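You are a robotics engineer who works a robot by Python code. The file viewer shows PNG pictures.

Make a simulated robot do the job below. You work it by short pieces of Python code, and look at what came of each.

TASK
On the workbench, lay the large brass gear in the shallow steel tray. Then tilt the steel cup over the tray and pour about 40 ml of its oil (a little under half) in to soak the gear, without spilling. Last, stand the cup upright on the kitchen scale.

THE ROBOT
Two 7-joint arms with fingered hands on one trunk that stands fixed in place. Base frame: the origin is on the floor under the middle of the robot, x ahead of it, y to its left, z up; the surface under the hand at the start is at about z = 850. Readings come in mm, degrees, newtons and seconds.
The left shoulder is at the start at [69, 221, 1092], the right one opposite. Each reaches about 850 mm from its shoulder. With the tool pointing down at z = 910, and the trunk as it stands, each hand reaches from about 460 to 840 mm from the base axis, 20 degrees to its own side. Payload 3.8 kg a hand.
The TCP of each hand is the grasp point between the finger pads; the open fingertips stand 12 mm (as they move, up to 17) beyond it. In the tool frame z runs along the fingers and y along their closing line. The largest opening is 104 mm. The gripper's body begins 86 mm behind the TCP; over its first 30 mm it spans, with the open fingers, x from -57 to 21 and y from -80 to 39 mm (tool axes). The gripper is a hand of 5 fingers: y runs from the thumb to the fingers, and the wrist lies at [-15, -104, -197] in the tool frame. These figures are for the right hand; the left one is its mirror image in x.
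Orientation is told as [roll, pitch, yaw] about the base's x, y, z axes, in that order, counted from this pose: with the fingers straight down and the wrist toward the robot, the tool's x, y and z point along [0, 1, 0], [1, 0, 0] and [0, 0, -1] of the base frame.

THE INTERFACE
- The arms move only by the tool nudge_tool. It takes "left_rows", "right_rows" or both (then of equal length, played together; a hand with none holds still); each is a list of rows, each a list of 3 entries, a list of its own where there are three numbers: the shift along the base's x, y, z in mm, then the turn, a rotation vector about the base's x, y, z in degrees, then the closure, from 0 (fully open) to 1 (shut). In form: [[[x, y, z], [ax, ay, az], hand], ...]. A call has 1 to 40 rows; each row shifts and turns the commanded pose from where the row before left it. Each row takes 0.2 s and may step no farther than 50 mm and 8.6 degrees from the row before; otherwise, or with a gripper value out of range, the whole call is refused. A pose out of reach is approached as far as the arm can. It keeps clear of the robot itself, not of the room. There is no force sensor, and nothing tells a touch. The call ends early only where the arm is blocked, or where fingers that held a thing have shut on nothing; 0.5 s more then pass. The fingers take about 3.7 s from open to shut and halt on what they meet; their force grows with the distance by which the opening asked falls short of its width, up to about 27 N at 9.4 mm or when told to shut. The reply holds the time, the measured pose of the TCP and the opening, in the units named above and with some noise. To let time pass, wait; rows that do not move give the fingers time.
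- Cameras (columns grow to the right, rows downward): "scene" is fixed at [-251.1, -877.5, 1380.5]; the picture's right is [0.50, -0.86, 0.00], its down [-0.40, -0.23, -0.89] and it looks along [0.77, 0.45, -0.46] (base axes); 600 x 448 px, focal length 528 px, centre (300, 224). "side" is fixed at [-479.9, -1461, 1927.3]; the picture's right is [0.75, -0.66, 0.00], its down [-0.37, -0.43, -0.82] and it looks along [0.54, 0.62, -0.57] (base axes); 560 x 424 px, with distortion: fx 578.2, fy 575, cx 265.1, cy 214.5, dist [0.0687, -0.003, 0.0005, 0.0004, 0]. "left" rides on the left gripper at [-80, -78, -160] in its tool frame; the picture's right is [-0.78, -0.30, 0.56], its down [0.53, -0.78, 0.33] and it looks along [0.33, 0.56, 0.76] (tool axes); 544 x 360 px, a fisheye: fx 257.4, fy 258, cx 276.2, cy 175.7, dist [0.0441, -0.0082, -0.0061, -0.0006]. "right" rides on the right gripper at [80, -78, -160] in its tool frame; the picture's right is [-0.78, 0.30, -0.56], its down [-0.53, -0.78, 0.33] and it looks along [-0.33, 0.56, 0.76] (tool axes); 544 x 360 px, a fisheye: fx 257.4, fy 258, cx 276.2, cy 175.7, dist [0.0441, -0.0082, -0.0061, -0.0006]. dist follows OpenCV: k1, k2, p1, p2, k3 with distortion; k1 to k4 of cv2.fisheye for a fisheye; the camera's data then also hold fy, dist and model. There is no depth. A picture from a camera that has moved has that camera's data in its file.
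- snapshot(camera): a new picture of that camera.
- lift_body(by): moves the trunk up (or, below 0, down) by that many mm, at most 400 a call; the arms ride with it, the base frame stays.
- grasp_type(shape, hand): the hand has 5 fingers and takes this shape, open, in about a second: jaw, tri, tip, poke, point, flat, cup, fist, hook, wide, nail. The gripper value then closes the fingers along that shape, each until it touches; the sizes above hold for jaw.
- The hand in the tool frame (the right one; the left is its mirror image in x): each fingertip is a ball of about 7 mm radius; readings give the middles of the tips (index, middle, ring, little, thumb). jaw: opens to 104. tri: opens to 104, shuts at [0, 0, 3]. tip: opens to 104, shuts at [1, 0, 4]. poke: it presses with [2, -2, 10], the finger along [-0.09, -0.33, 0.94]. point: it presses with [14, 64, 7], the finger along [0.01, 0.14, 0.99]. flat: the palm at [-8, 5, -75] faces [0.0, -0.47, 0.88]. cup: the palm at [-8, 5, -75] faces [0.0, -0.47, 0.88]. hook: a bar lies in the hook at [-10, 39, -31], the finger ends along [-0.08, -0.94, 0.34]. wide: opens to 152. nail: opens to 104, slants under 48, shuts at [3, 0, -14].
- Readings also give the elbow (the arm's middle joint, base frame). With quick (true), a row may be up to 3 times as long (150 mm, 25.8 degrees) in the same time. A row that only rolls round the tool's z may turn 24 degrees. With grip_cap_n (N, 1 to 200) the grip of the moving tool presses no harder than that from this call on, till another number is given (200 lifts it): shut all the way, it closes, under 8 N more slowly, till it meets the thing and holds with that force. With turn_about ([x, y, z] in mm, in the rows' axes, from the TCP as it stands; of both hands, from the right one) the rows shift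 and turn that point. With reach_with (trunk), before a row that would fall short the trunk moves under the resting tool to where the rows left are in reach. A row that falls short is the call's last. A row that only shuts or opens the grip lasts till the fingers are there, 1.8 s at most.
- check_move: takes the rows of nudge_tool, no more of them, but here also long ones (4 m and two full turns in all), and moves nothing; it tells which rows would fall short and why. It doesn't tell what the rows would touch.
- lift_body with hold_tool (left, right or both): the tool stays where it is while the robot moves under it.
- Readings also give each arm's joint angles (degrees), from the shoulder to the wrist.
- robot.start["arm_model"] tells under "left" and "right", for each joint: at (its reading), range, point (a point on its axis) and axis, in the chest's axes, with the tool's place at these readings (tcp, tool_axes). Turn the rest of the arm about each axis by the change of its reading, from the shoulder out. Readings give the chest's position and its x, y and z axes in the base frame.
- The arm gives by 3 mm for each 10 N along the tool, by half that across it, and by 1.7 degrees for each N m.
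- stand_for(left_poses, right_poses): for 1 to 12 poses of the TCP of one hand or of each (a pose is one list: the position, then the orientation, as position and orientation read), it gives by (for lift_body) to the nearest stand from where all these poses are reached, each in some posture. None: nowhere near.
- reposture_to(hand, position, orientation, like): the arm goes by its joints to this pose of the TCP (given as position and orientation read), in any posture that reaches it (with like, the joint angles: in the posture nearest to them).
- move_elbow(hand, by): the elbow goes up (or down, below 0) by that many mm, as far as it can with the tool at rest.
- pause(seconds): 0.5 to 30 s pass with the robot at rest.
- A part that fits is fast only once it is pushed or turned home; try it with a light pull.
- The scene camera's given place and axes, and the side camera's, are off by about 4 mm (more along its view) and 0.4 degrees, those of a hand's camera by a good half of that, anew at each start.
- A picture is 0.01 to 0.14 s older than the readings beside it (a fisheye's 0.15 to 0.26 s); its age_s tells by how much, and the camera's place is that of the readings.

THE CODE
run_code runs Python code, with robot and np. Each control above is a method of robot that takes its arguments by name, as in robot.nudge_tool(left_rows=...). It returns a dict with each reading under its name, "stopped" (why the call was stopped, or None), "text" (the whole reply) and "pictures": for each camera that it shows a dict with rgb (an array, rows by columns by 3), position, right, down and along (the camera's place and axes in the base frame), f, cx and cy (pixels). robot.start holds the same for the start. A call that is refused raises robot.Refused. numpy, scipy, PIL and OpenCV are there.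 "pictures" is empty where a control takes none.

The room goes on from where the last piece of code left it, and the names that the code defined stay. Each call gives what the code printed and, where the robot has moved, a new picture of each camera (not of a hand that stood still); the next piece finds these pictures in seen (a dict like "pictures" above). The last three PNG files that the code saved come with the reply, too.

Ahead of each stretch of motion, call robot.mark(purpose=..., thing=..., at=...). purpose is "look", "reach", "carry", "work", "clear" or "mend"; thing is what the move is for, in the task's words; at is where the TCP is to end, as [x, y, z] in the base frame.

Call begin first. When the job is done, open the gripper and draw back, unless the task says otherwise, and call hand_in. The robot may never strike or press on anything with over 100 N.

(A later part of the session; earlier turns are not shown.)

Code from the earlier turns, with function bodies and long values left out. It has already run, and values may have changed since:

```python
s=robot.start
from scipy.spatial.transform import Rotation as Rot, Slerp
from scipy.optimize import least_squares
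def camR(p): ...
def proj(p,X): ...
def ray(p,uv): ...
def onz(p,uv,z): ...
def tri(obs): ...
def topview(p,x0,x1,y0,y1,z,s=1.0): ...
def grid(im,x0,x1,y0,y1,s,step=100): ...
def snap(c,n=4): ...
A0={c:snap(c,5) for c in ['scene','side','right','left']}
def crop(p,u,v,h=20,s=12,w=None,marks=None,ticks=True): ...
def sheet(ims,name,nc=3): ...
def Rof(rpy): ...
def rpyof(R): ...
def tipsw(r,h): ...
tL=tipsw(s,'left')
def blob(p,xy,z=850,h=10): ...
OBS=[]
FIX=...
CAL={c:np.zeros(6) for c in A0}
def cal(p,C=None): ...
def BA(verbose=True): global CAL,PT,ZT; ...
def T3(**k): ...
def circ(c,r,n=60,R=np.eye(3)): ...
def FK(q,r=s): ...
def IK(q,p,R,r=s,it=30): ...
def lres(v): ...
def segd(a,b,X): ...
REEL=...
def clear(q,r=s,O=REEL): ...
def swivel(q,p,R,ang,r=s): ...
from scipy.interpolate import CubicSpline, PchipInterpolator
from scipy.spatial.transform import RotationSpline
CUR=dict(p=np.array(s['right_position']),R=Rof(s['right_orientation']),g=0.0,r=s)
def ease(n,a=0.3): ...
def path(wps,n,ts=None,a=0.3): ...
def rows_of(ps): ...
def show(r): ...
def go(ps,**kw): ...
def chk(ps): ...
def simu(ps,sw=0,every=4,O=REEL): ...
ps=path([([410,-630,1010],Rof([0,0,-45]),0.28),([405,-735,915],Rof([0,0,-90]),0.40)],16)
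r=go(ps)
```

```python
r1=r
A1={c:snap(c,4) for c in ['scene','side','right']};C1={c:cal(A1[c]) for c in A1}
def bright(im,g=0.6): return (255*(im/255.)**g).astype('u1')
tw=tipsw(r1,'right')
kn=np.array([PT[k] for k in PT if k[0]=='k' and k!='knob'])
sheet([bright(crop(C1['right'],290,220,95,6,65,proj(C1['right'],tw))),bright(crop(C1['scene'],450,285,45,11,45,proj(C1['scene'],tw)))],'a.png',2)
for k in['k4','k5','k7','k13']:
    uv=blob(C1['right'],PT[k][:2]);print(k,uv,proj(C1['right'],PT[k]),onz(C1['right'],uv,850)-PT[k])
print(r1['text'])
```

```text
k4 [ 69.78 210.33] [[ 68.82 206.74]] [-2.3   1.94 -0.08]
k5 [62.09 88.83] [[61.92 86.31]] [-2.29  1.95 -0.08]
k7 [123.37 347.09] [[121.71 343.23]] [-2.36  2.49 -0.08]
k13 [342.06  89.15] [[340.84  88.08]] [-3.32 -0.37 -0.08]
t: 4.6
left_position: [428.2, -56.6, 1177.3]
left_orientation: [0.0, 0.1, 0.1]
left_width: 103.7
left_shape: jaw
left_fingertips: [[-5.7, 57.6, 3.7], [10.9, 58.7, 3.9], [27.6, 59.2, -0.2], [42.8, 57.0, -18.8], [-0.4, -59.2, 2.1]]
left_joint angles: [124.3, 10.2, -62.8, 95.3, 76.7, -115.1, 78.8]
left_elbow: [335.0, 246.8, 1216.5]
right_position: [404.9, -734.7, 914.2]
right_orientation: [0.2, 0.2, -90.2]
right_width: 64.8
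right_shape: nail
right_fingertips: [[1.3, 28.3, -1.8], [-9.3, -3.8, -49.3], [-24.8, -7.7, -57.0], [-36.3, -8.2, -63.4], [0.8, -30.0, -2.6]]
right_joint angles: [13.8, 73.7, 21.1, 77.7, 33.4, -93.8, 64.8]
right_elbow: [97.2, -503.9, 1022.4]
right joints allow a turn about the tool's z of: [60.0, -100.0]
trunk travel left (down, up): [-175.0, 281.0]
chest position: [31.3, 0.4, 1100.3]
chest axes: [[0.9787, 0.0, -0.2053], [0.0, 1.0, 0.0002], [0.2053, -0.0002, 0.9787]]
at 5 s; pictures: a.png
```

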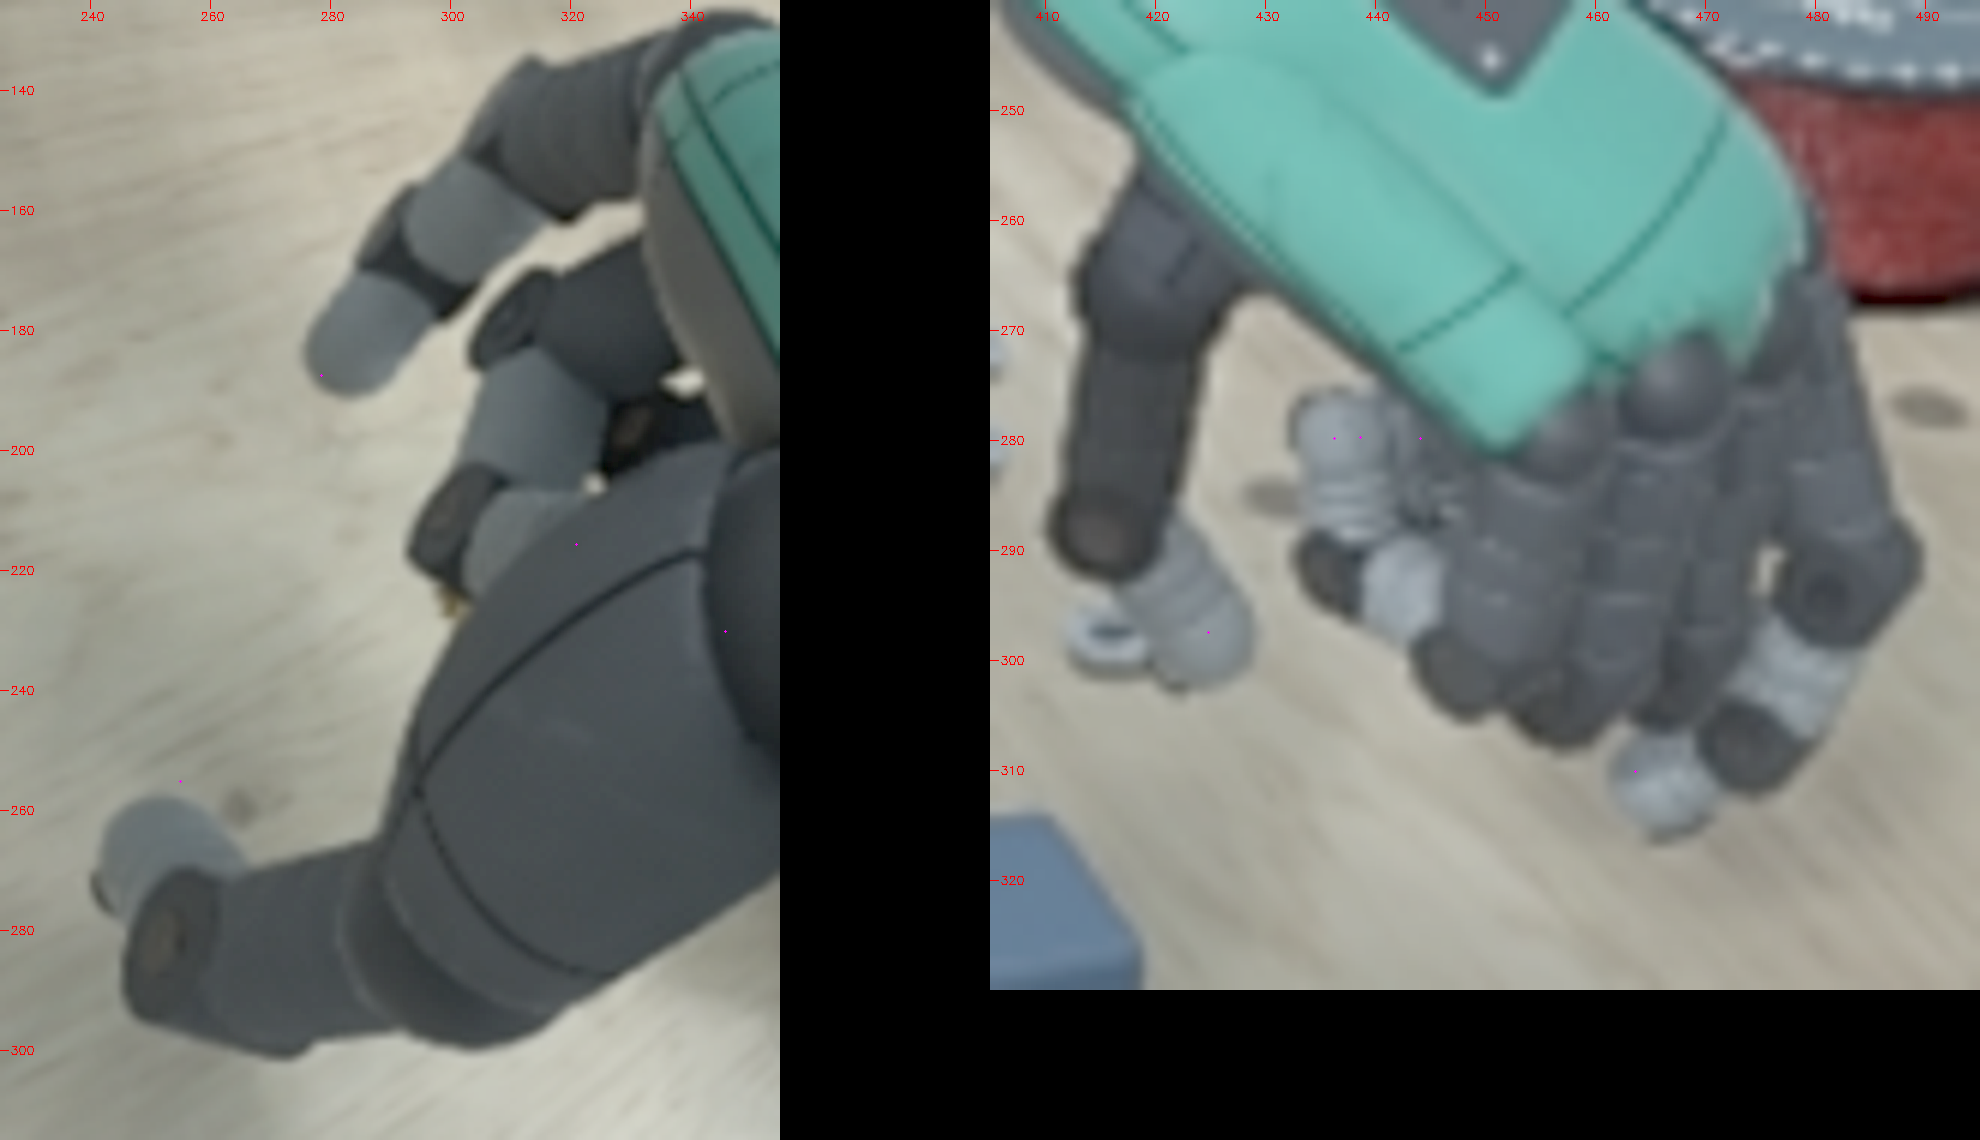

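```python
Rs_=Rof(s['right_orientation']);CT=Rs_.T@(A0['right']['position']-s['right_position']);CRt=camR(A0['right'])@Rs_
def toolpose(p):
    R=camR(p).T@CRt;return p['position']-R@CT,R
print(CT,toolpose(A1['right'])[0],rpyof(toolpose(A1['right'])[1]),A1['right']['age_s'])
for k in['k4','k5','k7','k13']: OBS.append((A1['right'],k,blob(C1['right'],PT[k][:2]+[-2,2]),0.35))
OBS.append((A1['right'],'k10',np.array([264.8,259.3]),0.7))
OBS.append((A1['side'],'k3',blob(C1['side'],PT['k3'][:2]),5)) if False else None
FIX=[(p,x,uv,sg*2) for p,x,uv,sg in FIX]
BA()
C0={c:cal(A0[c]) for c in A0};C1={c:cal(A1[c]) for c in A1}
p_,R_=toolpose(A1['right'])
for nm,a,b in[('thumb',(424.0,297.8),(251.3,267)),('index',(466.2,311.5),(283.3,183.3))]:
    X,e=tri([(C1['scene'],a),(C1['right'],b)]);print(nm,R_.T@(X-p_),e)
print(proj(C1['right'],tw))
p_,R_=toolpose(A0['right'])
for nm,a,b in[('thumb',(262.7,120.5),(240,297.8)),('index',(305.2,100.3),(282.7,160.3))]:
    X,e=tri([(C0['scene'],a),(C0['right'],b)]);print(nm,R_.T@(X-p_),e)
print(robot.check_move(right_rows=[[[0,0,0],[0,0,0],0.4]])['text'],tw)
```

```text
[  81.09  -77.24 -157.94] [ 403.65 -732.87  916.32] [ -0.01   0.19 -90.25] 0.178
cost 9.45074250353049 95 ZT 851.0884964808989 1.066311196898033
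{'scene': array([-3.13, -3.59,  5.83,  0.12,  0.37,  0.37]), 'side': array([-0.82,  0.18,  3.48, -0.24, -0.09, -0.  ]), 'right': array([ 1.72,  0.95,  1.9 ,  0.12, -0.27,  0.23]), 'left': array([-0.55,  1.69, -1.93, -0.  ,  0.02,  0.02])}
cabtop [ 836.76 -462.59 1034.96] [3.34 1.47 1.92]
hub [ 322.02 -795.47  855.89] [0.88 0.76 1.4 ]
k1 [ 749.87 -194.01  851.09] [1.34 0.93 1.07]
k10 [ 363.01 -725.96  851.09] [0.59 0.61 1.07]
k11 [ 164.2  -579.04  851.09] [0.57 0.64 1.07]
k12 [ 224.1  -639.68  851.09] [0.5  0.54 1.07]
k13 [  321.44 -1064.75   851.09] [0.85 1.29 1.07]
k14 [ 430.22 -921.5   851.09] [0.83 0.99 1.07]
k2 [ 779.28 -488.55  851.09] [1.28 0.9  1.07]
k3 [ 362.4  -455.63  851.09] [0.6  0.52 1.07]
k4 [ 539.14 -677.14  851.09] [0.68 0.6  1.07]
k5 [ 619.56 -760.66  851.09] [0.86 0.84 1.07]
k6 [ 474.52 -564.76  851.09] [0.73 0.62 1.07]
k7 [ 452.93 -602.3   851.09] [0.58 0.46 1.07]
k8 [ 864.3  -304.68  851.09] [1.66 1.08 1.07]
knob [ 156.98 -618.75  942.64] [3.93 2.94 4.58]
rim [ 747.61 -375.81  910.97] [1.56 0.97 1.35]
scalebtn [721.75 -51.5  871.43] [3.08 2.05 3.25]
thumb [  2.1  -33.61   1.49] [array([-1.6, -0.1]), array([ 0.4, -3.5])]
index [ 0.87 33.73 -0.84] [array([ 1.1, -0.3]), array([-0.3,  2. ])]
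[[279.25 188.29]
 [321.83 216.92]
 [346.58 231.39]
 [365.88 238.11]
 [255.79 256.27]]
thumb [  0.8  -58.39   2.9 ] [array([ 0., -0.]), array([-0.1,  0. ])]
index [ 6.98 58.45  3.99] [array([ 0.1, -0.1]), array([-0.3,  0.1])]
every row is in reach
right fingertips at the last pose, as now bent (base frame): [[405.0, -764.0, 916.0], [395.0, -731.0, 963.0], [379.0, -728.0, 971.0], [368.0, -727.0, 977.0], [405.0, -705.0, 916.0]] [[ 406.09 -763.01  915.91]
 [ 395.44 -731.04  963.48]
 [ 379.93 -727.11  971.14]
 [ 368.41 -726.59  977.5 ]
 [ 405.8  -704.71  916.91]]
at 5 s; pictures: scene, side
```

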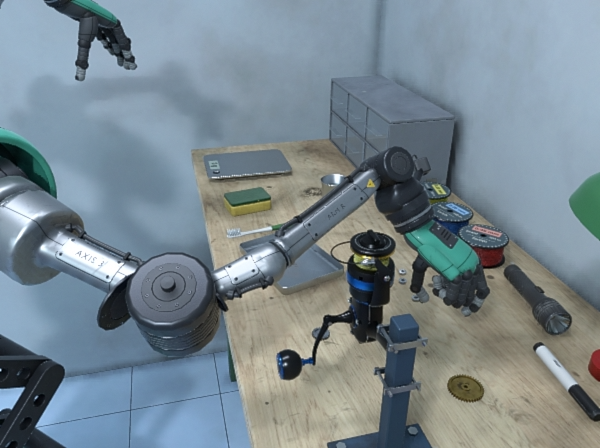

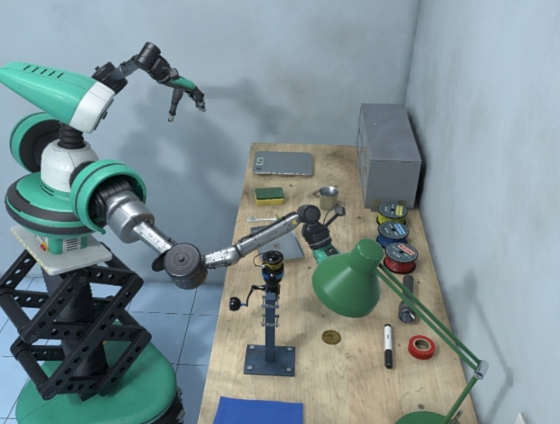

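```python
print(r1['pictures'].keys(),seen.keys())
R1=Rof(r1['right_orientation'])
for nm,p in [('A1',A1['right']),('r1',r1['pictures'].get('right')),('seen',seen.get('right')),('new',snap('right',1)),('new',snap('right',1))]:
    if p is not None: print(nm,p['position'],R1.T@(p['position']-r1['right_position']),p['age_s'],p['along'])
l=snap('left',1);print(l['position'],A0['left']['position'])
print(Rs_.T@(A0['right']['position']-s['right_position']))
print(camR(A0['right'])@Rs_*100,camR(A1['right'])@R1*100)
```

```text
dict_keys([]) dict_keys(['scene', 'right', 'left', 'side'])
A1 [ 485.1 -656.5 1074.5] [  80.48  -79.04 -159.75] 0.178 [-0.33 -0.55 -0.76]
seen [ 485.1 -656.5 1074.5] [  80.48  -79.04 -159.75] 0.178 [-0.33 -0.55 -0.76]
new [ 485.1 -656.5 1074.5] [  80.48  -79.04 -159.75] 0.178 [-0.33 -0.55 -0.76]
new [ 485.1 -656.5 1074.5] [  80.48  -79.04 -159.75] 0.178 [-0.33 -0.55 -0.76]
[ 350.6 -137.5 1336.4] [ 350.4 -137.2 1336.7]
[  81.09  -77.24 -157.94]
[[-77.73  29.71 -55.46]
 [-53.47 -77.65  33.34]
 [-33.17  55.57  76.24]] [[-77.55  29.62 -55.75]
 [-53.52 -77.69  33.16]
 [-33.49  55.56  76.1 ]]
at 5 s; pictures: none, as the robot has not moved
```

```python
q1=np.array(r1['right_joint angles'])
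for a in(40,50,60,70):
    qa,e=swivel(q1,CUR['p'],CUR['R'],a);print('swivel',a,qa.round(0),FK(qa)[2][3].round(0))
    for yaw in(-105,-115,-125):
        q=qa
        for P,Q,g in path([([323,-797,875],Rof([0,0,yaw]),0.4),([323,-797,853],Rof([0,0,yaw]),0.4)],20): q,e=IK(q,P,Q)
        print('  ',yaw,q.round(0),FK(q)[2][3].round(0),{k:int(v) for k,v in clear(q).items()})
```

```text
swivel 40 [  38.   50.   30.   78.   -2. -100.   42.] [ 170. -453.  943.]
   -105 [ 29.  49.  42.  70.  -8. -93.  48.] [ 142. -455.  930.] {'upper': 133, 'elbow': 104, 'fore1': 63, 'fore': 27, 'wrist': 27, 'w2': 47, 'hand': 51, 'cam': 97}
   -115 [ 33.  51.  38.  65. -12. -96.  58.] [ 155. -457.  941.] {'upper': 128, 'elbow': 96, 'fore1': 70, 'fore': 38, 'wrist': 47, 'w2': 60, 'hand': 57, 'cam': 110}
   -125 [  39.   52.   33.   59.  -15. -100.   66.] [ 170. -460.  955.] {'upper': 125, 'elbow': 90, 'fore1': 79, 'fore': 47, 'wrist': 66, 'w2': 70, 'hand': 64, 'cam': 123}
swivel 50 [ 43.  44.  34.  78. -11. -99.  36.] [ 193. -436.  935.]
   -105 [ 35.  45.  46.  70. -16. -92.  43.] [ 163. -442.  923.] {'upper': 146, 'elbow': 113, 'fore1': 81, 'fore': 35, 'wrist': 25, 'w2': 47, 'hand': 51, 'cam': 97}
   -115 [ 39.  46.  42.  65. -21. -95.  53.] [ 175. -445.  934.] {'upper': 142, 'elbow': 106, 'fore1': 87, 'fore': 46, 'wrist': 45, 'w2': 60, 'hand': 57, 'cam': 110}
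   -125 [ 44.  48.  38.  59. -25. -98.  62.] [ 187. -449.  949.] {'upper': 139, 'elbow': 100, 'fore1': 96, 'fore': 56, 'wrist': 64, 'w2': 70, 'hand': 64, 'cam': 123}
swivel 60 [ 48.  39.  38.  78. -20. -98.  30.] [ 216. -418.  931.]
   -105 [ 41.  41.  49.  70. -24. -90.  38.] [ 186. -429.  921.] {'upper': 161, 'elbow': 125, 'fore1': 99, 'fore': 41, 'wrist': 23, 'w2': 47, 'hand': 51, 'cam': 97}
   -115 [ 44.  42.  46.  65. -30. -93.  48.] [ 195. -432.  932.] {'upper': 158, 'elbow': 119, 'fore1': 105, 'fore': 54, 'wrist': 43, 'w2': 60, 'hand': 57, 'cam': 110}
   -125 [ 49.  44.  43.  59. -34. -96.  58.] [ 206. -437.  948.] {'upper': 154, 'elbow': 112, 'fore1': 108, 'fore': 64, 'wrist': 62, 'w2': 70, 'hand': 64, 'cam': 123}
swivel 70 [ 53.  34.  43.  78. -29. -95.  25.] [ 240. -399.  932.]
   -105 [ 47.  37.  54.  70. -33. -88.  34.] [ 209. -416.  923.] {'upper': 178, 'elbow': 140, 'fore1': 118, 'fore': 47, 'wrist': 22, 'w2': 47, 'hand': 51, 'cam': 97}
   -115 [ 50.  39.  51.  65. -38. -90.  44.] [ 216. -420.  934.] {'upper': 174, 'elbow': 134, 'fore1': 123, 'fore': 60, 'wrist': 42, 'w2': 60, 'hand': 57, 'cam': 110}
   -125 [ 53.  40.  48.  59. -43. -93.  55.] [ 223. -426.  949.] {'upper': 169, 'elbow': 127, 'fore1': 121, 'fore': 71, 'wrist': 61, 'w2': 70, 'hand': 64, 'cam': 123}
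at 5 s; pictures: none, as the robot has not moved
```

```python
r=robot.move_elbow(hand='right',by=-82);CUR['r']=r;show(r)
```

```text
t 5.8 stopped None
  right_position [405.2, -733.9, 913.5]
  right_orientation [0.2, 0.4, -90.1]
  right_width 62.7
  right_fingertips [[-0.4, 37.6, -1.9], [-9.4, -4.9, -47.1], [-24.9, -6.4, -55.0], [-36.2, -8.5, -62.8], [0.2, -39.4, -4.1]]
  right_joint angles [38.0, 49.2, 30.7, 77.8, -2.5, -100.2, 41.5]
  right_elbow [172.1, -451.6, 942.9]
  chest position [30.7, 0.2, 1099.0]
  cmd [ 405. -735.  915.] [  0.   0. -90.]
at 6 s; pictures: scene, side
```

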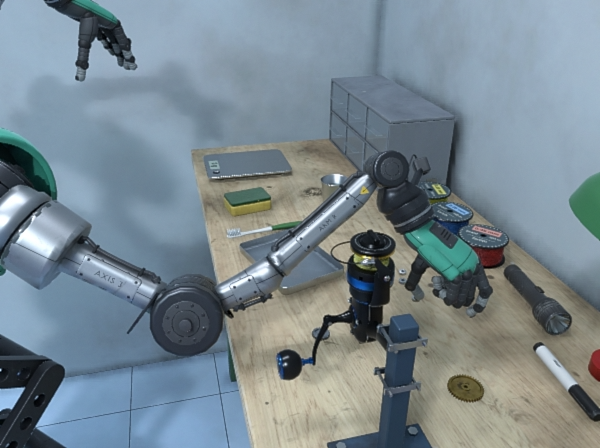

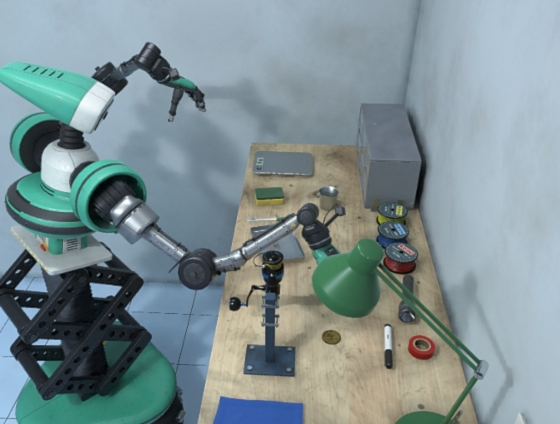

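```python
CUR['p']=np.array([405.2,-734.3,914.0])
YG=-122
ps=path([([350,-782,893],Rof([0,0,-113]),0.455),([322.5,-796.5,868],Rof([0,0,YG]),0.455)],9)
ps=[(P,Q,0.455) for P,Q,g in ps]
simu(ps,0,3)
r=go(ps)
```

```text
2 0 [ 384. -756.  909.] [  39.   51.   30.   73.   -7. -101.   47.] 0.0 [ 172. -456.  949.] fore 76
5 0 [ 349. -783.  892.] [  40.   52.   32.   66.  -12. -101.   56.] 0.0 [ 171. -461.  956.] fore 55
8 0 [ 322. -796.  868.] [  39.   52.   34.   61.  -15. -100.   63.] 0.0 [ 167. -462.  955.] fore 41
t 8.0 stopped None
  right_position [323.2, -795.8, 868.2]
  right_orientation [0.4, 0.1, -122.0]
  right_width 56.4
  right_fingertips [[-0.2, 36.3, -8.2], [-9.4, -4.9, -47.1], [-24.9, -6.4, -55.0], [-36.4, -8.2, -62.0], [0.1, -35.8, -8.3]]
  right_joint angles [38.7, 52.0, 34.4, 61.9, -14.7, -100.3, 62.6]
  right_elbow [165.2, -460.5, 952.0]
  chest position [30.2, 0.0, 1099.1]
  cmd [ 322.5 -796.5  868. ] [   0.    0. -122.]
  + right joints allow a turn about the tool's z of [30.0, -120.0]
at 8 s; pictures: scene, right, side
```

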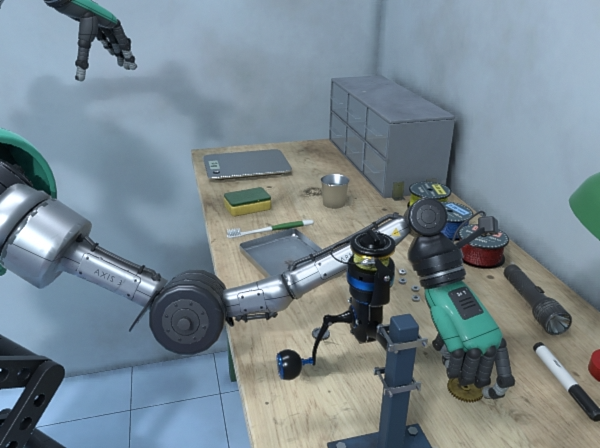

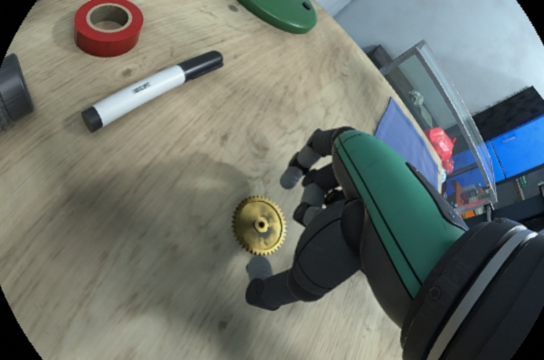

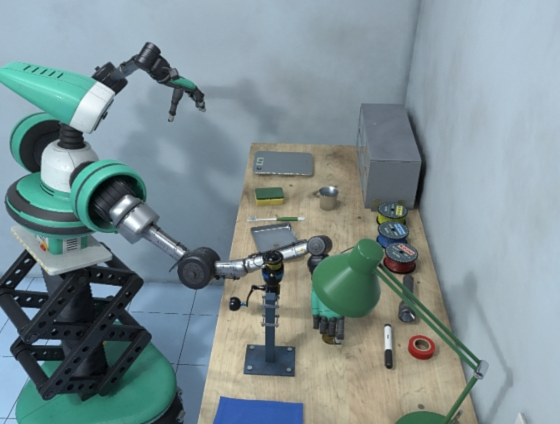

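```python
r2=r
A2={c:snap(c,3) for c in ['scene','side','right']};C2={c:cal(A2[c]) for c in A2}
R2=Rof(r2['right_orientation']);print(R2.T@(A2['right']['position']-r2['right_position']))
tw=tipsw(r2,'right');print(tw[[0,4]])
gm=np.r_[circ([*PT['hub'][:2],854.5],23.5),[PT['hub']],tw[[0,4]],[PT['k10'],PT['k14']]]
sheet([bright(crop(C2['right'],272,235,75,8,55,proj(C2['right'],gm))),bright(crop(C2['scene'],470,370,45,11,45,proj(C2['scene'],gm)))],'a.png',2)
for k in['k10','k13','k14']:
    uv=blob(C2['right'],PT[k][:2],h=8);print(k,uv,proj(C2['right'],PT[k]),onz(C2['right'],uv,ZT)-PT[k])
```

```text
[  79.78  -77.26 -160.21]
[[ 303.74 -826.46  876.34]
 [ 342.2  -765.47  876.56]]
k10 [222.82 324.96] [[221.11 325.41]] [-1.33 -0.03 -0.  ]
k13 [233.23   8.06] [[230.03   7.46]] [-4.69 -1.26 -0.  ]
k14 [127.1   73.02] [[123.42  73.74]] [-2.97 -1.32  0.  ]
at 8 s; pictures: a.png
```

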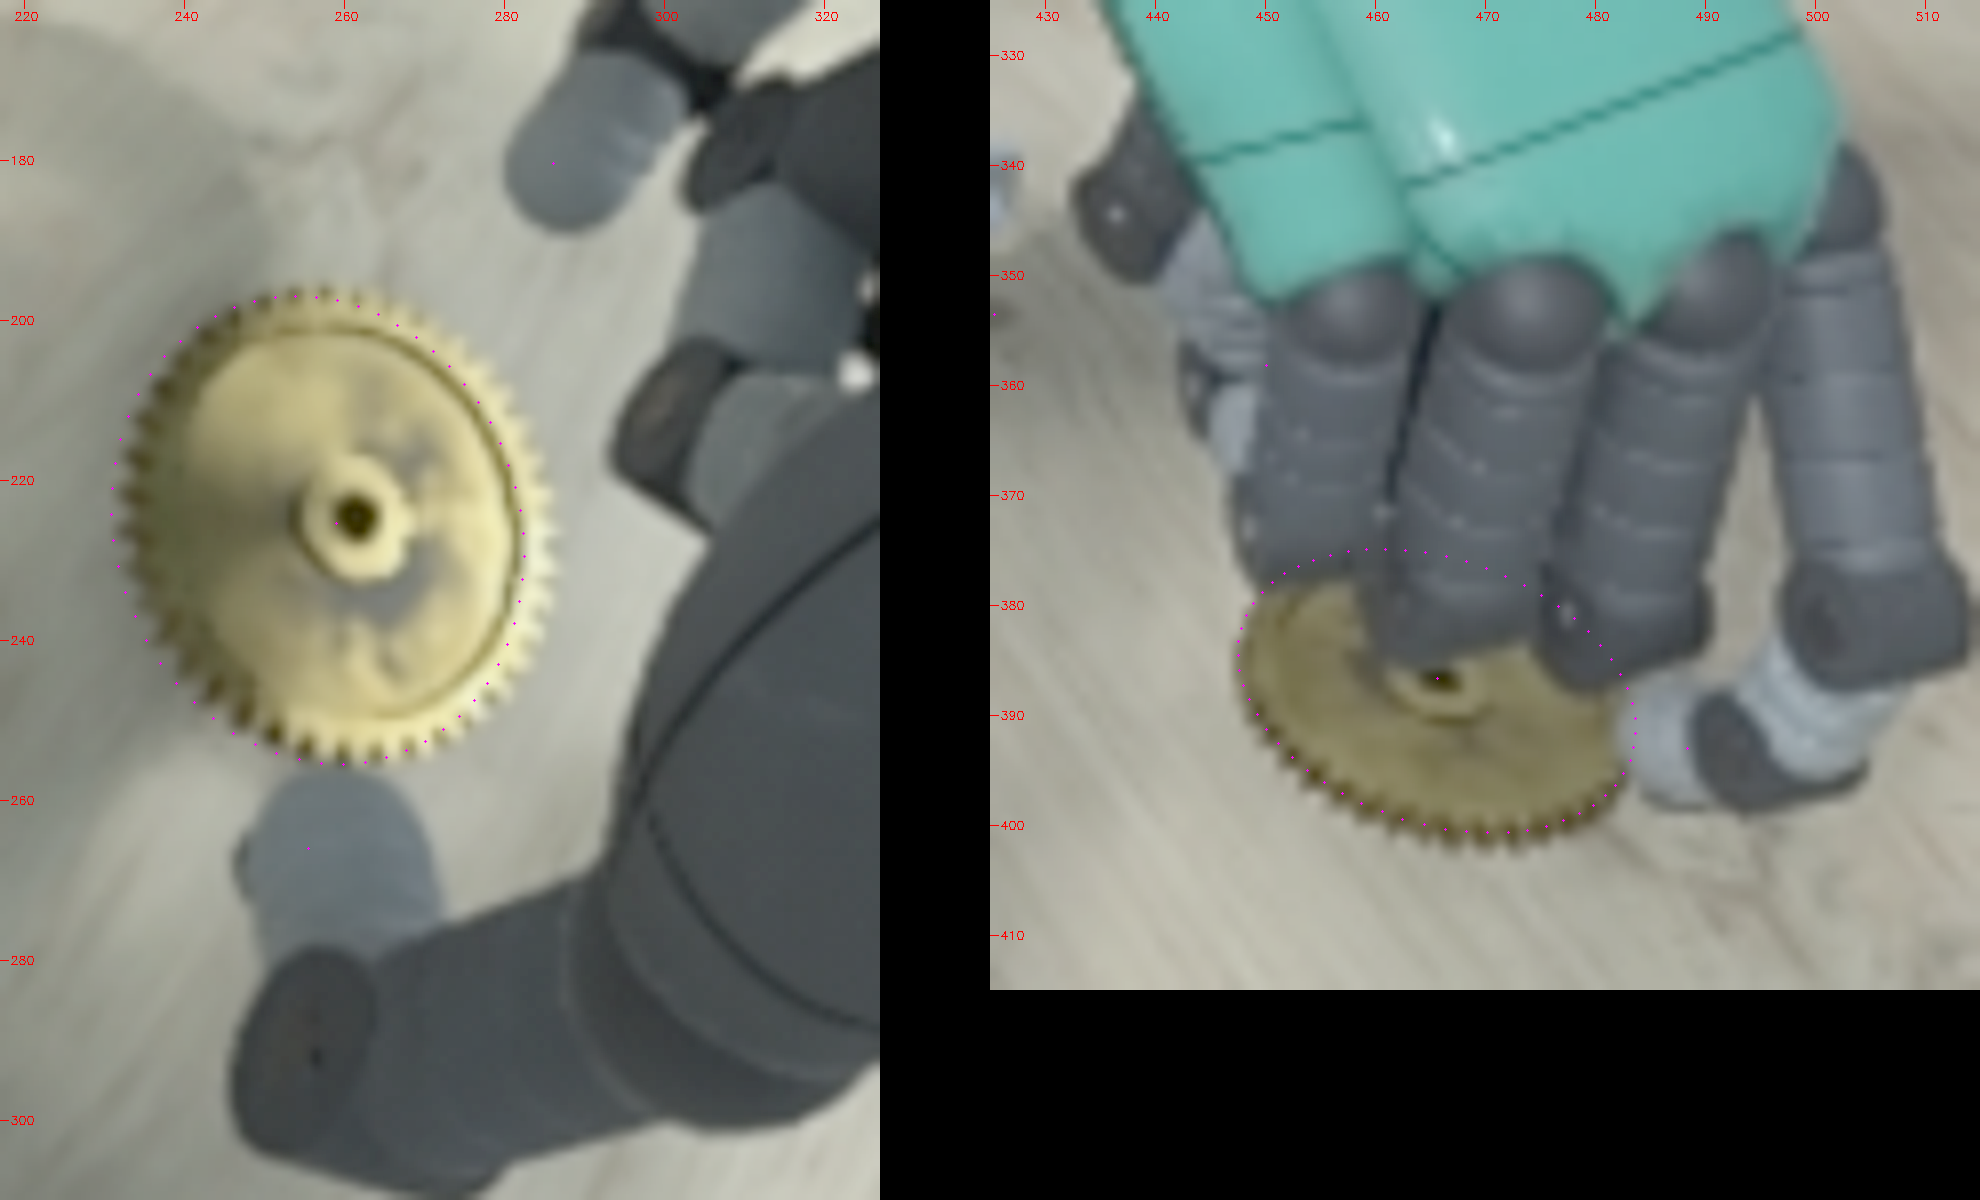

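```python
ps=path([([321.7,-797.0,853.5],Rof([0,0,YG]),0.517)],5)
ps=[(P,Q,0.517) for P,Q,g in ps]
r=go(ps);r3=r
```

```text
t 9.5 stopped None
  right_position [321.9, -798.6, 851.8]
  right_orientation [0.4, 0.1, -122.0]
  right_width 50.4
  right_fingertips [[0.8, 30.9, -12.2], [-9.4, -4.9, -47.1], [-24.7, -7.2, -56.0], [-35.4, -7.8, -63.2], [0.3, -32.5, -12.9]]
  right_joint angles [37.5, 51.0, 35.1, 61.2, -14.9, -98.6, 63.4]
  right_elbow [162.8, -459.1, 947.1]
  chest position [30.2, 0.0, 1099.1]
  cmd [ 321.7 -797.   853.5] [   0.    0. -122.]
  + right joints allow a turn about the tool's z of [30.0, -120.0]
at 9 s; pictures: scene, right, side
```

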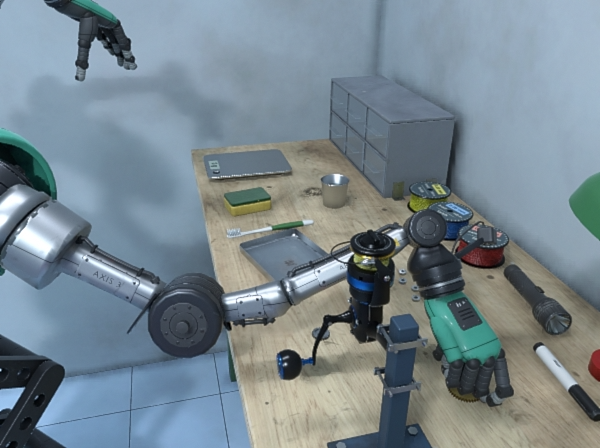

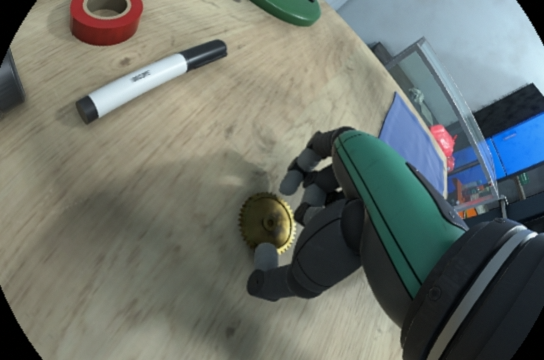

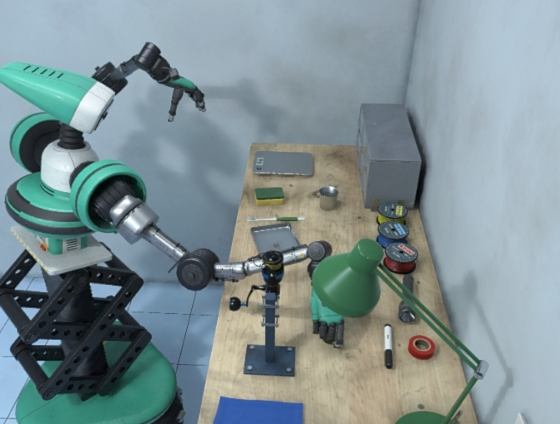

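```python
A3={c:snap(c,3) for c in ['scene','side','right']};C3={c:cal(A3[c]) for c in A3}
R3=Rof(r3['right_orientation']);print(R3.T@(A3['right']['position']-r3['right_position']))
tw=tipsw(r3,'right');print(tw[[0,4]])
gm=np.r_[circ([*PT['hub'][:2],854.5],23.5),[PT['hub']],tw[[0,4]],[PT['k10'],PT['k14']]]
sheet([bright(crop(C3['right'],272,228,65,9,45,proj(C3['right'],gm))),bright(crop(C3['scene'],470,378,40,12,42,proj(C3['scene'],gm)))],'a.png',2)
sheet([bright(crop(C3['side'],331,328,30,14,30,proj(C3['side'],gm)))],'b.png',1)
```

```text
[  80.32  -77.72 -160.01]
[[ 306.12 -825.2   863.95]
 [ 339.29 -771.17  864.76]]
at 9 s; pictures: b.png
```

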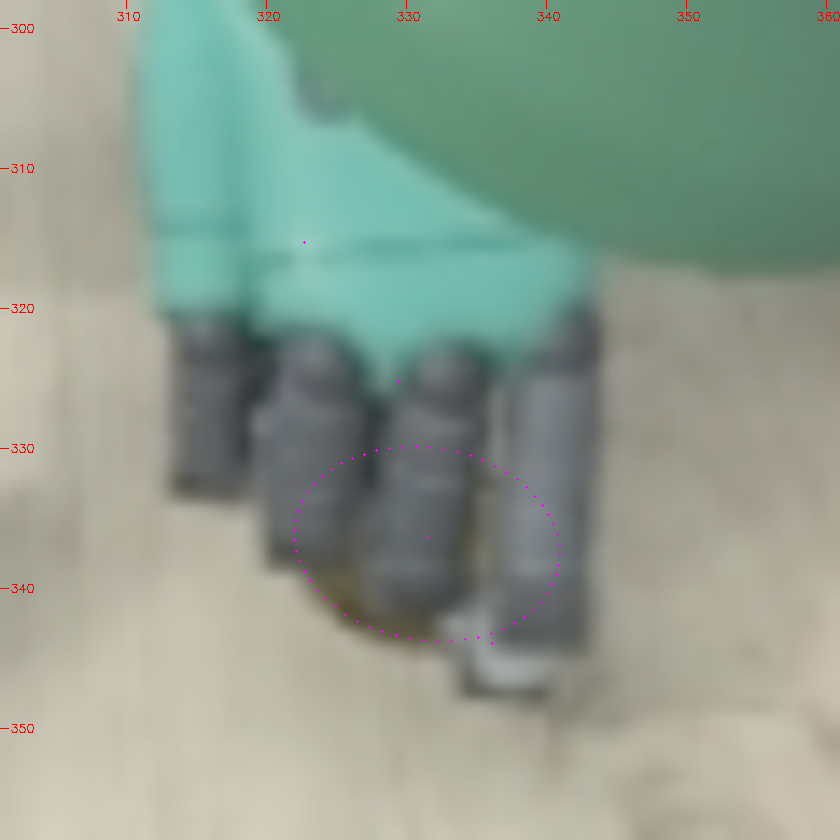

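View /workdir/runs/start0/a.png

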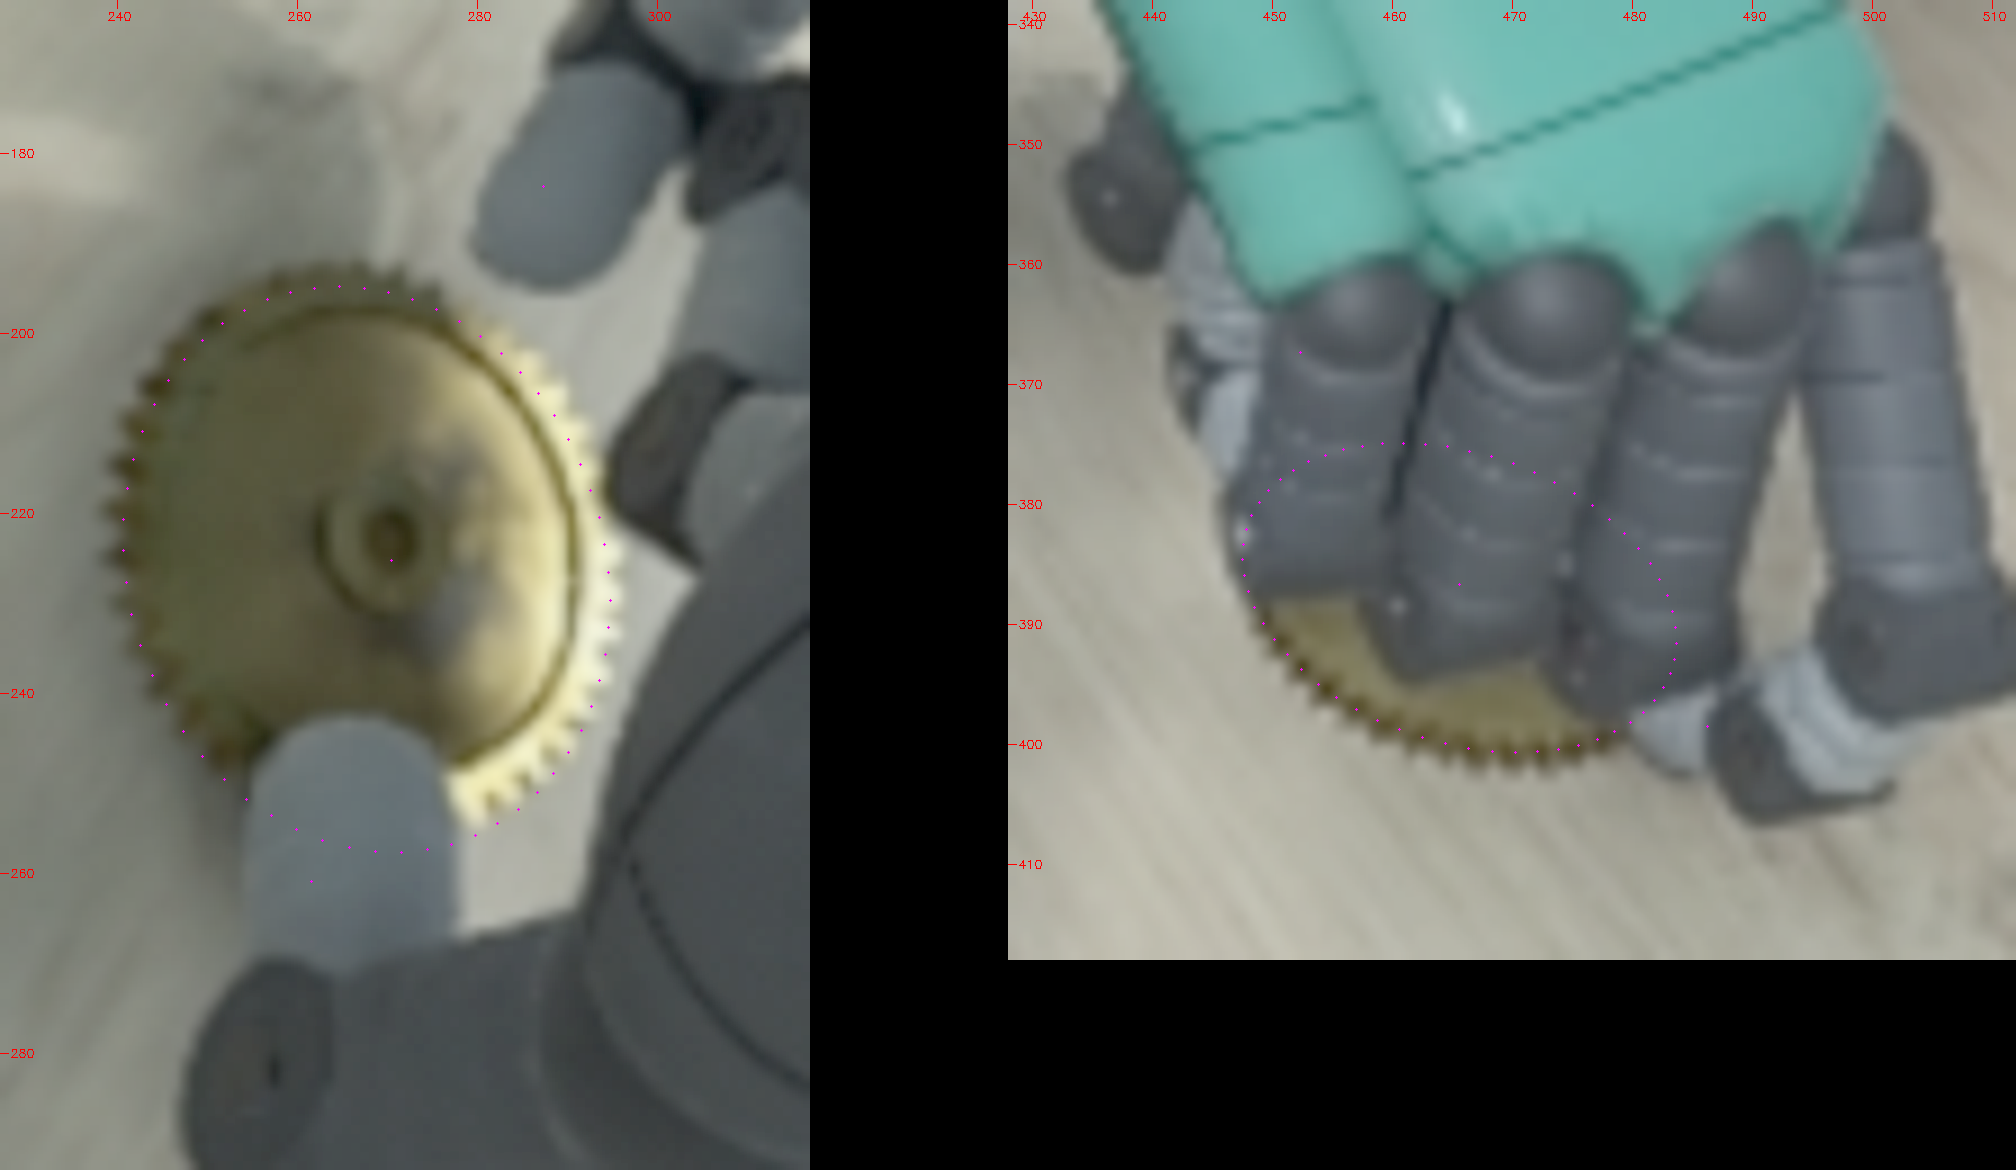

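```python
STOPS=[(A0['right'],s),(A1['right'],r1),(A2['right'],r2),(A3['right'],r3)]
for A,C,h in((A2,C2,(261.4,224.6)),(A3,C3,(270.3,222.9))):
    for k in['k10','k14']: OBS.append((A['right'],k,blob(C['right'],PT[k][:2],h=8),0.5))
    OBS.append((A['right'],'hub',np.array(h),0.3))
OBS.append((A2['right'],'k13',blob(C2['right'],PT['k13'][:2]+[-4,-1]),0.4))
TF=[(A0['right'],0,0,(282.7,160.3),1),(A0['right'],0,1,(298.2,171),1),(A0['right'],0,4,(240,297.8),1.2),
(A2['right'],2,0,(288,181.3),1),(A2['right'],2,4,(258.7,266.5),1),
(A0['scene'],0,4,(262.7,120.5),0.6),(A0['scene'],0,0,(305.2,100.3),0.6),(A0['scene'],0,1,(316,102.5),0.6),(A0['scene'],0,2,(326.3,101.3),0.6),(A0['scene'],0,3,(335.8,89),0.6),
(A0['side'],0,4,(242.6,182.5),0.6),(A0['side'],0,0,(276.3,166.5),0.6),(A2['scene'],2,0,(487.6,392.5),0.7)]
FIXL=[f for f in FIX if any(np.allclose(f[1],t) for t in tL)]
def rv(v): return Rot.from_rotvec(v,degrees=True).as_matrix()
def handcam(p,tp,tR_,M=None):
    mt,mR=M or MOUNT;q=dict(p);q['position']=tp+tR_@mt;q['right'],q['down'],q['along']=mR@tR_.T;return q
def BA2():
    global CAL,PT,ZT,MOUNT,POSE
    mt0=np.mean([Rof(r['right_orientation']).T@(p['position']-r['right_position']) for p,r in STOPS],0)
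    mR0=Rot.from_matrix([camR(p)@Rof(r['right_orientation']) for p,r in STOPS]).mean().as_matrix()
    pr=[]
    for p,r in STOPS:
        Ra=camR(p).T@mR0;Rm=Rot.from_matrix([Ra,Rof(r['right_orientation'])]).mean().as_matrix()
        pr.append(((p['position']-Rm@mt0+r['right_position'])/2,Rm))
    names=sorted({o[1] for o in OBS});cams=list(A0);ns=len(STOPS)
    X0=[PT[n] if n in PT else tri([(cal(o[0]),o[2]) for o in OBS if o[1]==n])[0] for n in names]
    def unpack(v):
        C={c:v[6*i:6*i+6] for i,c in enumerate(cams)};D=v[25:25+6*ns].reshape(-1,6)
        M=(mt0+C['right'][:3]@mR0,rv(C['right'][3:])@mR0)
        return C,v[24],D,M,[(p+d[:3],rv(d[3:])@R) for (p,R),d in zip(pr,D)],dict(zip(names,v[25+6*ns:].reshape(-1,3)))
    def res(v):
        C,z,D,M,PS,X=unpack(v);r=[];cache={id(p):handcam(p,*ps,M) for (p,_),ps in zip(STOPS,PS)}
        def g(p):
            if id(p) not in cache: cache[id(p)]=cal(p,C)
            return cache[id(p)]
        for p,n,uv,sg in OBS: r+=list((proj(g(p),X[n])[0]-uv)/sg)
        for p,x,uv,sg in FIXL: r+=list((proj(g(p),x)[0]-uv)/sg)
        for p,i,f,uv,sg in TF: r+=list((proj(g(p),PS[i][0]+PS[i][1]@STOPS[i][1]['right_fingertips'][f])[0]-uv)/sg)
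        for n in names:
            if n[0]=='k' and n!='knob': r.append((X[n][2]-z)/0.02)
        for c in cams: r+=list(C[c]/((1 if c in('scene','side') else 0.6)*np.array([4,4,6,.4,.4,.4])))
        r+=list((D/[.6,.6,.6,.15,.15,.15]).ravel());r.append((z-850)/4)
        return np.array(r)
    o=least_squares(res,np.r_[np.concatenate([CAL[c] for c in cams]),850,np.zeros(6*ns),np.ravel(X0)],loss='soft_l1',f_scale=2,x_scale='jac',max_nfev=25)
    CAL,ZT,D,MOUNT,POSE,PT=unpack(o.x)
    print('cost',o.cost,len(o.fun)-len(o.x),'ZT',ZT,np.sqrt(np.linalg.inv(o.jac.T@o.jac)[24,24]),'mount',mt0,MOUNT[0]);print(CAL)
    for (p,R),(_,r) in zip(POSE,STOPS): print(p,rpyof(R),r['right_position'],r['right_orientation'])
    r=res(o.x)
    for i,ob in enumerate(OBS):
        if np.abs(r[2*i:2*i+2]).max()>2.5: print('big',ob[0]['name'],ob[1],r[2*i:2*i+2]*ob[3])
BA2()
print(PT['hub'],PT['rim'])
for i in(2,3): print(POSE[i][1].T@(PT['hub']-POSE[i][0]))
H=handcam(A3['right'],*POSE[3])
print([np.linalg.norm(onz(H,uv,ZT+4)[:2]-PT['hub'][:2]) for uv in[(264,192),(296.3,228),(288,204),(281,255),(240.5,222)]])
```

```text
cost 15.671309226414186 115 ZT 849.9078851038996 0.6800769259664036 mount [  80.42  -77.81 -159.48] [  78.21  -77.05 -158.14]
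{'scene': array([-3.09, -2.63,  4.07,  0.11,  0.34,  0.39]), 'side': array([-0.29,  1.47,  0.12, -0.26, -0.1 , -0.02]), 'right': array([ 1.2 ,  1.03,  2.18,  0.04, -0.15,  0.19]), 'left': array([-0.52,  1.71, -1.78, -0.  ,  0.06,  0.04])}
[ 345.52 -501.67 1188.89] [-0.08  0.03 -0.12] [345.4, -502.1, 1189.8] [-0.1, 0.0, -0.1]
[ 404.63 -734.19  914.29] [  0.14   0.18 -90.28] [404.9, -734.7, 914.2] [0.2, 0.2, -90.2]
[ 323.43 -796.36  868.16] [   0.36    0.11 -121.72] [323.2, -795.8, 868.2] [0.4, 0.1, -122.0]
[ 321.47 -797.96  852.43] [   0.4     0.07 -122.05] [321.9, -798.6, 851.8] [0.4, 0.1, -122.0]
[ 322.06 -796.91  854.76] [ 748.96 -375.99  909.92]
[-0.97  1.22 13.4 ]
[-0.05 -1.21 -2.32]
[np.float64(23.97103628652037), np.float64(24.759070121776226), np.float64(24.562006884125953), np.float64(24.886290273538457), np.float64(23.914771225908886)]
at 9 s; pictures: none, as the robot has not moved
```

```python
ps=path([(CUR['p']+[-0.3,0.5,-8.5],CUR['R'],0.517)],3)
r=go(ps)
r=go([(CUR['p'],CUR['R'],1.0)],grip_cap_n=5);r4=r
p=snap('right',2);q=snap('scene',2)
sheet([bright(crop(p,272,228,65,7,45)),bright(crop(q,470,378,40,10,42))],'a.png',2)
```

```text
t 10.5 stopped None
  right_position [320.0, -796.9, 844.7]
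  right_orientation [0.4, 0.0, -122.0]
  right_width 49.8
  right_fingertips [[0.6, 31.7, -13.0], [-9.4, -4.9, -47.1], [-24.7, -7.2, -56.0], [-37.5, -7.7, -62.2], [0.3, -33.5, -12.8]]
  right_joint angles [36.5, 50.4, 35.8, 61.3, -14.9, -97.9, 63.7]
  right_elbow [163.6, -455.8, 944.3]
  chest position [29.2, -0.1, 1099.4]
  cmd [ 321.4 -796.5  845. ] [   0.    0. -122.]
  + right joints allow a turn about the tool's z of [30.0, -120.0]
t 11.6 stopped None
  right_position [320.2, -796.8, 844.2]
  right_orientation [0.4, 0.1, -122.0]
  right_width 42.8
  right_fingertips [[0.8, 29.0, -13.9], [-8.9, -3.5, -51.1], [-25.4, -7.0, -59.5], [-36.5, -7.3, -65.2], [0.9, -28.0, -15.4]]
  right_joint angles [36.5, 50.4, 35.7, 61.3, -14.9, -97.9, 63.7]
  right_elbow [163.6, -455.8, 944.3]
  chest position [29.2, -0.2, 1099.4]
  cmd [ 321.4 -796.5  845. ] [   0.    0. -122.]
  + right joints allow a turn about the tool's z of [30.0, -120.0]
at 12 s; pictures: scene, right, side, a.png
```

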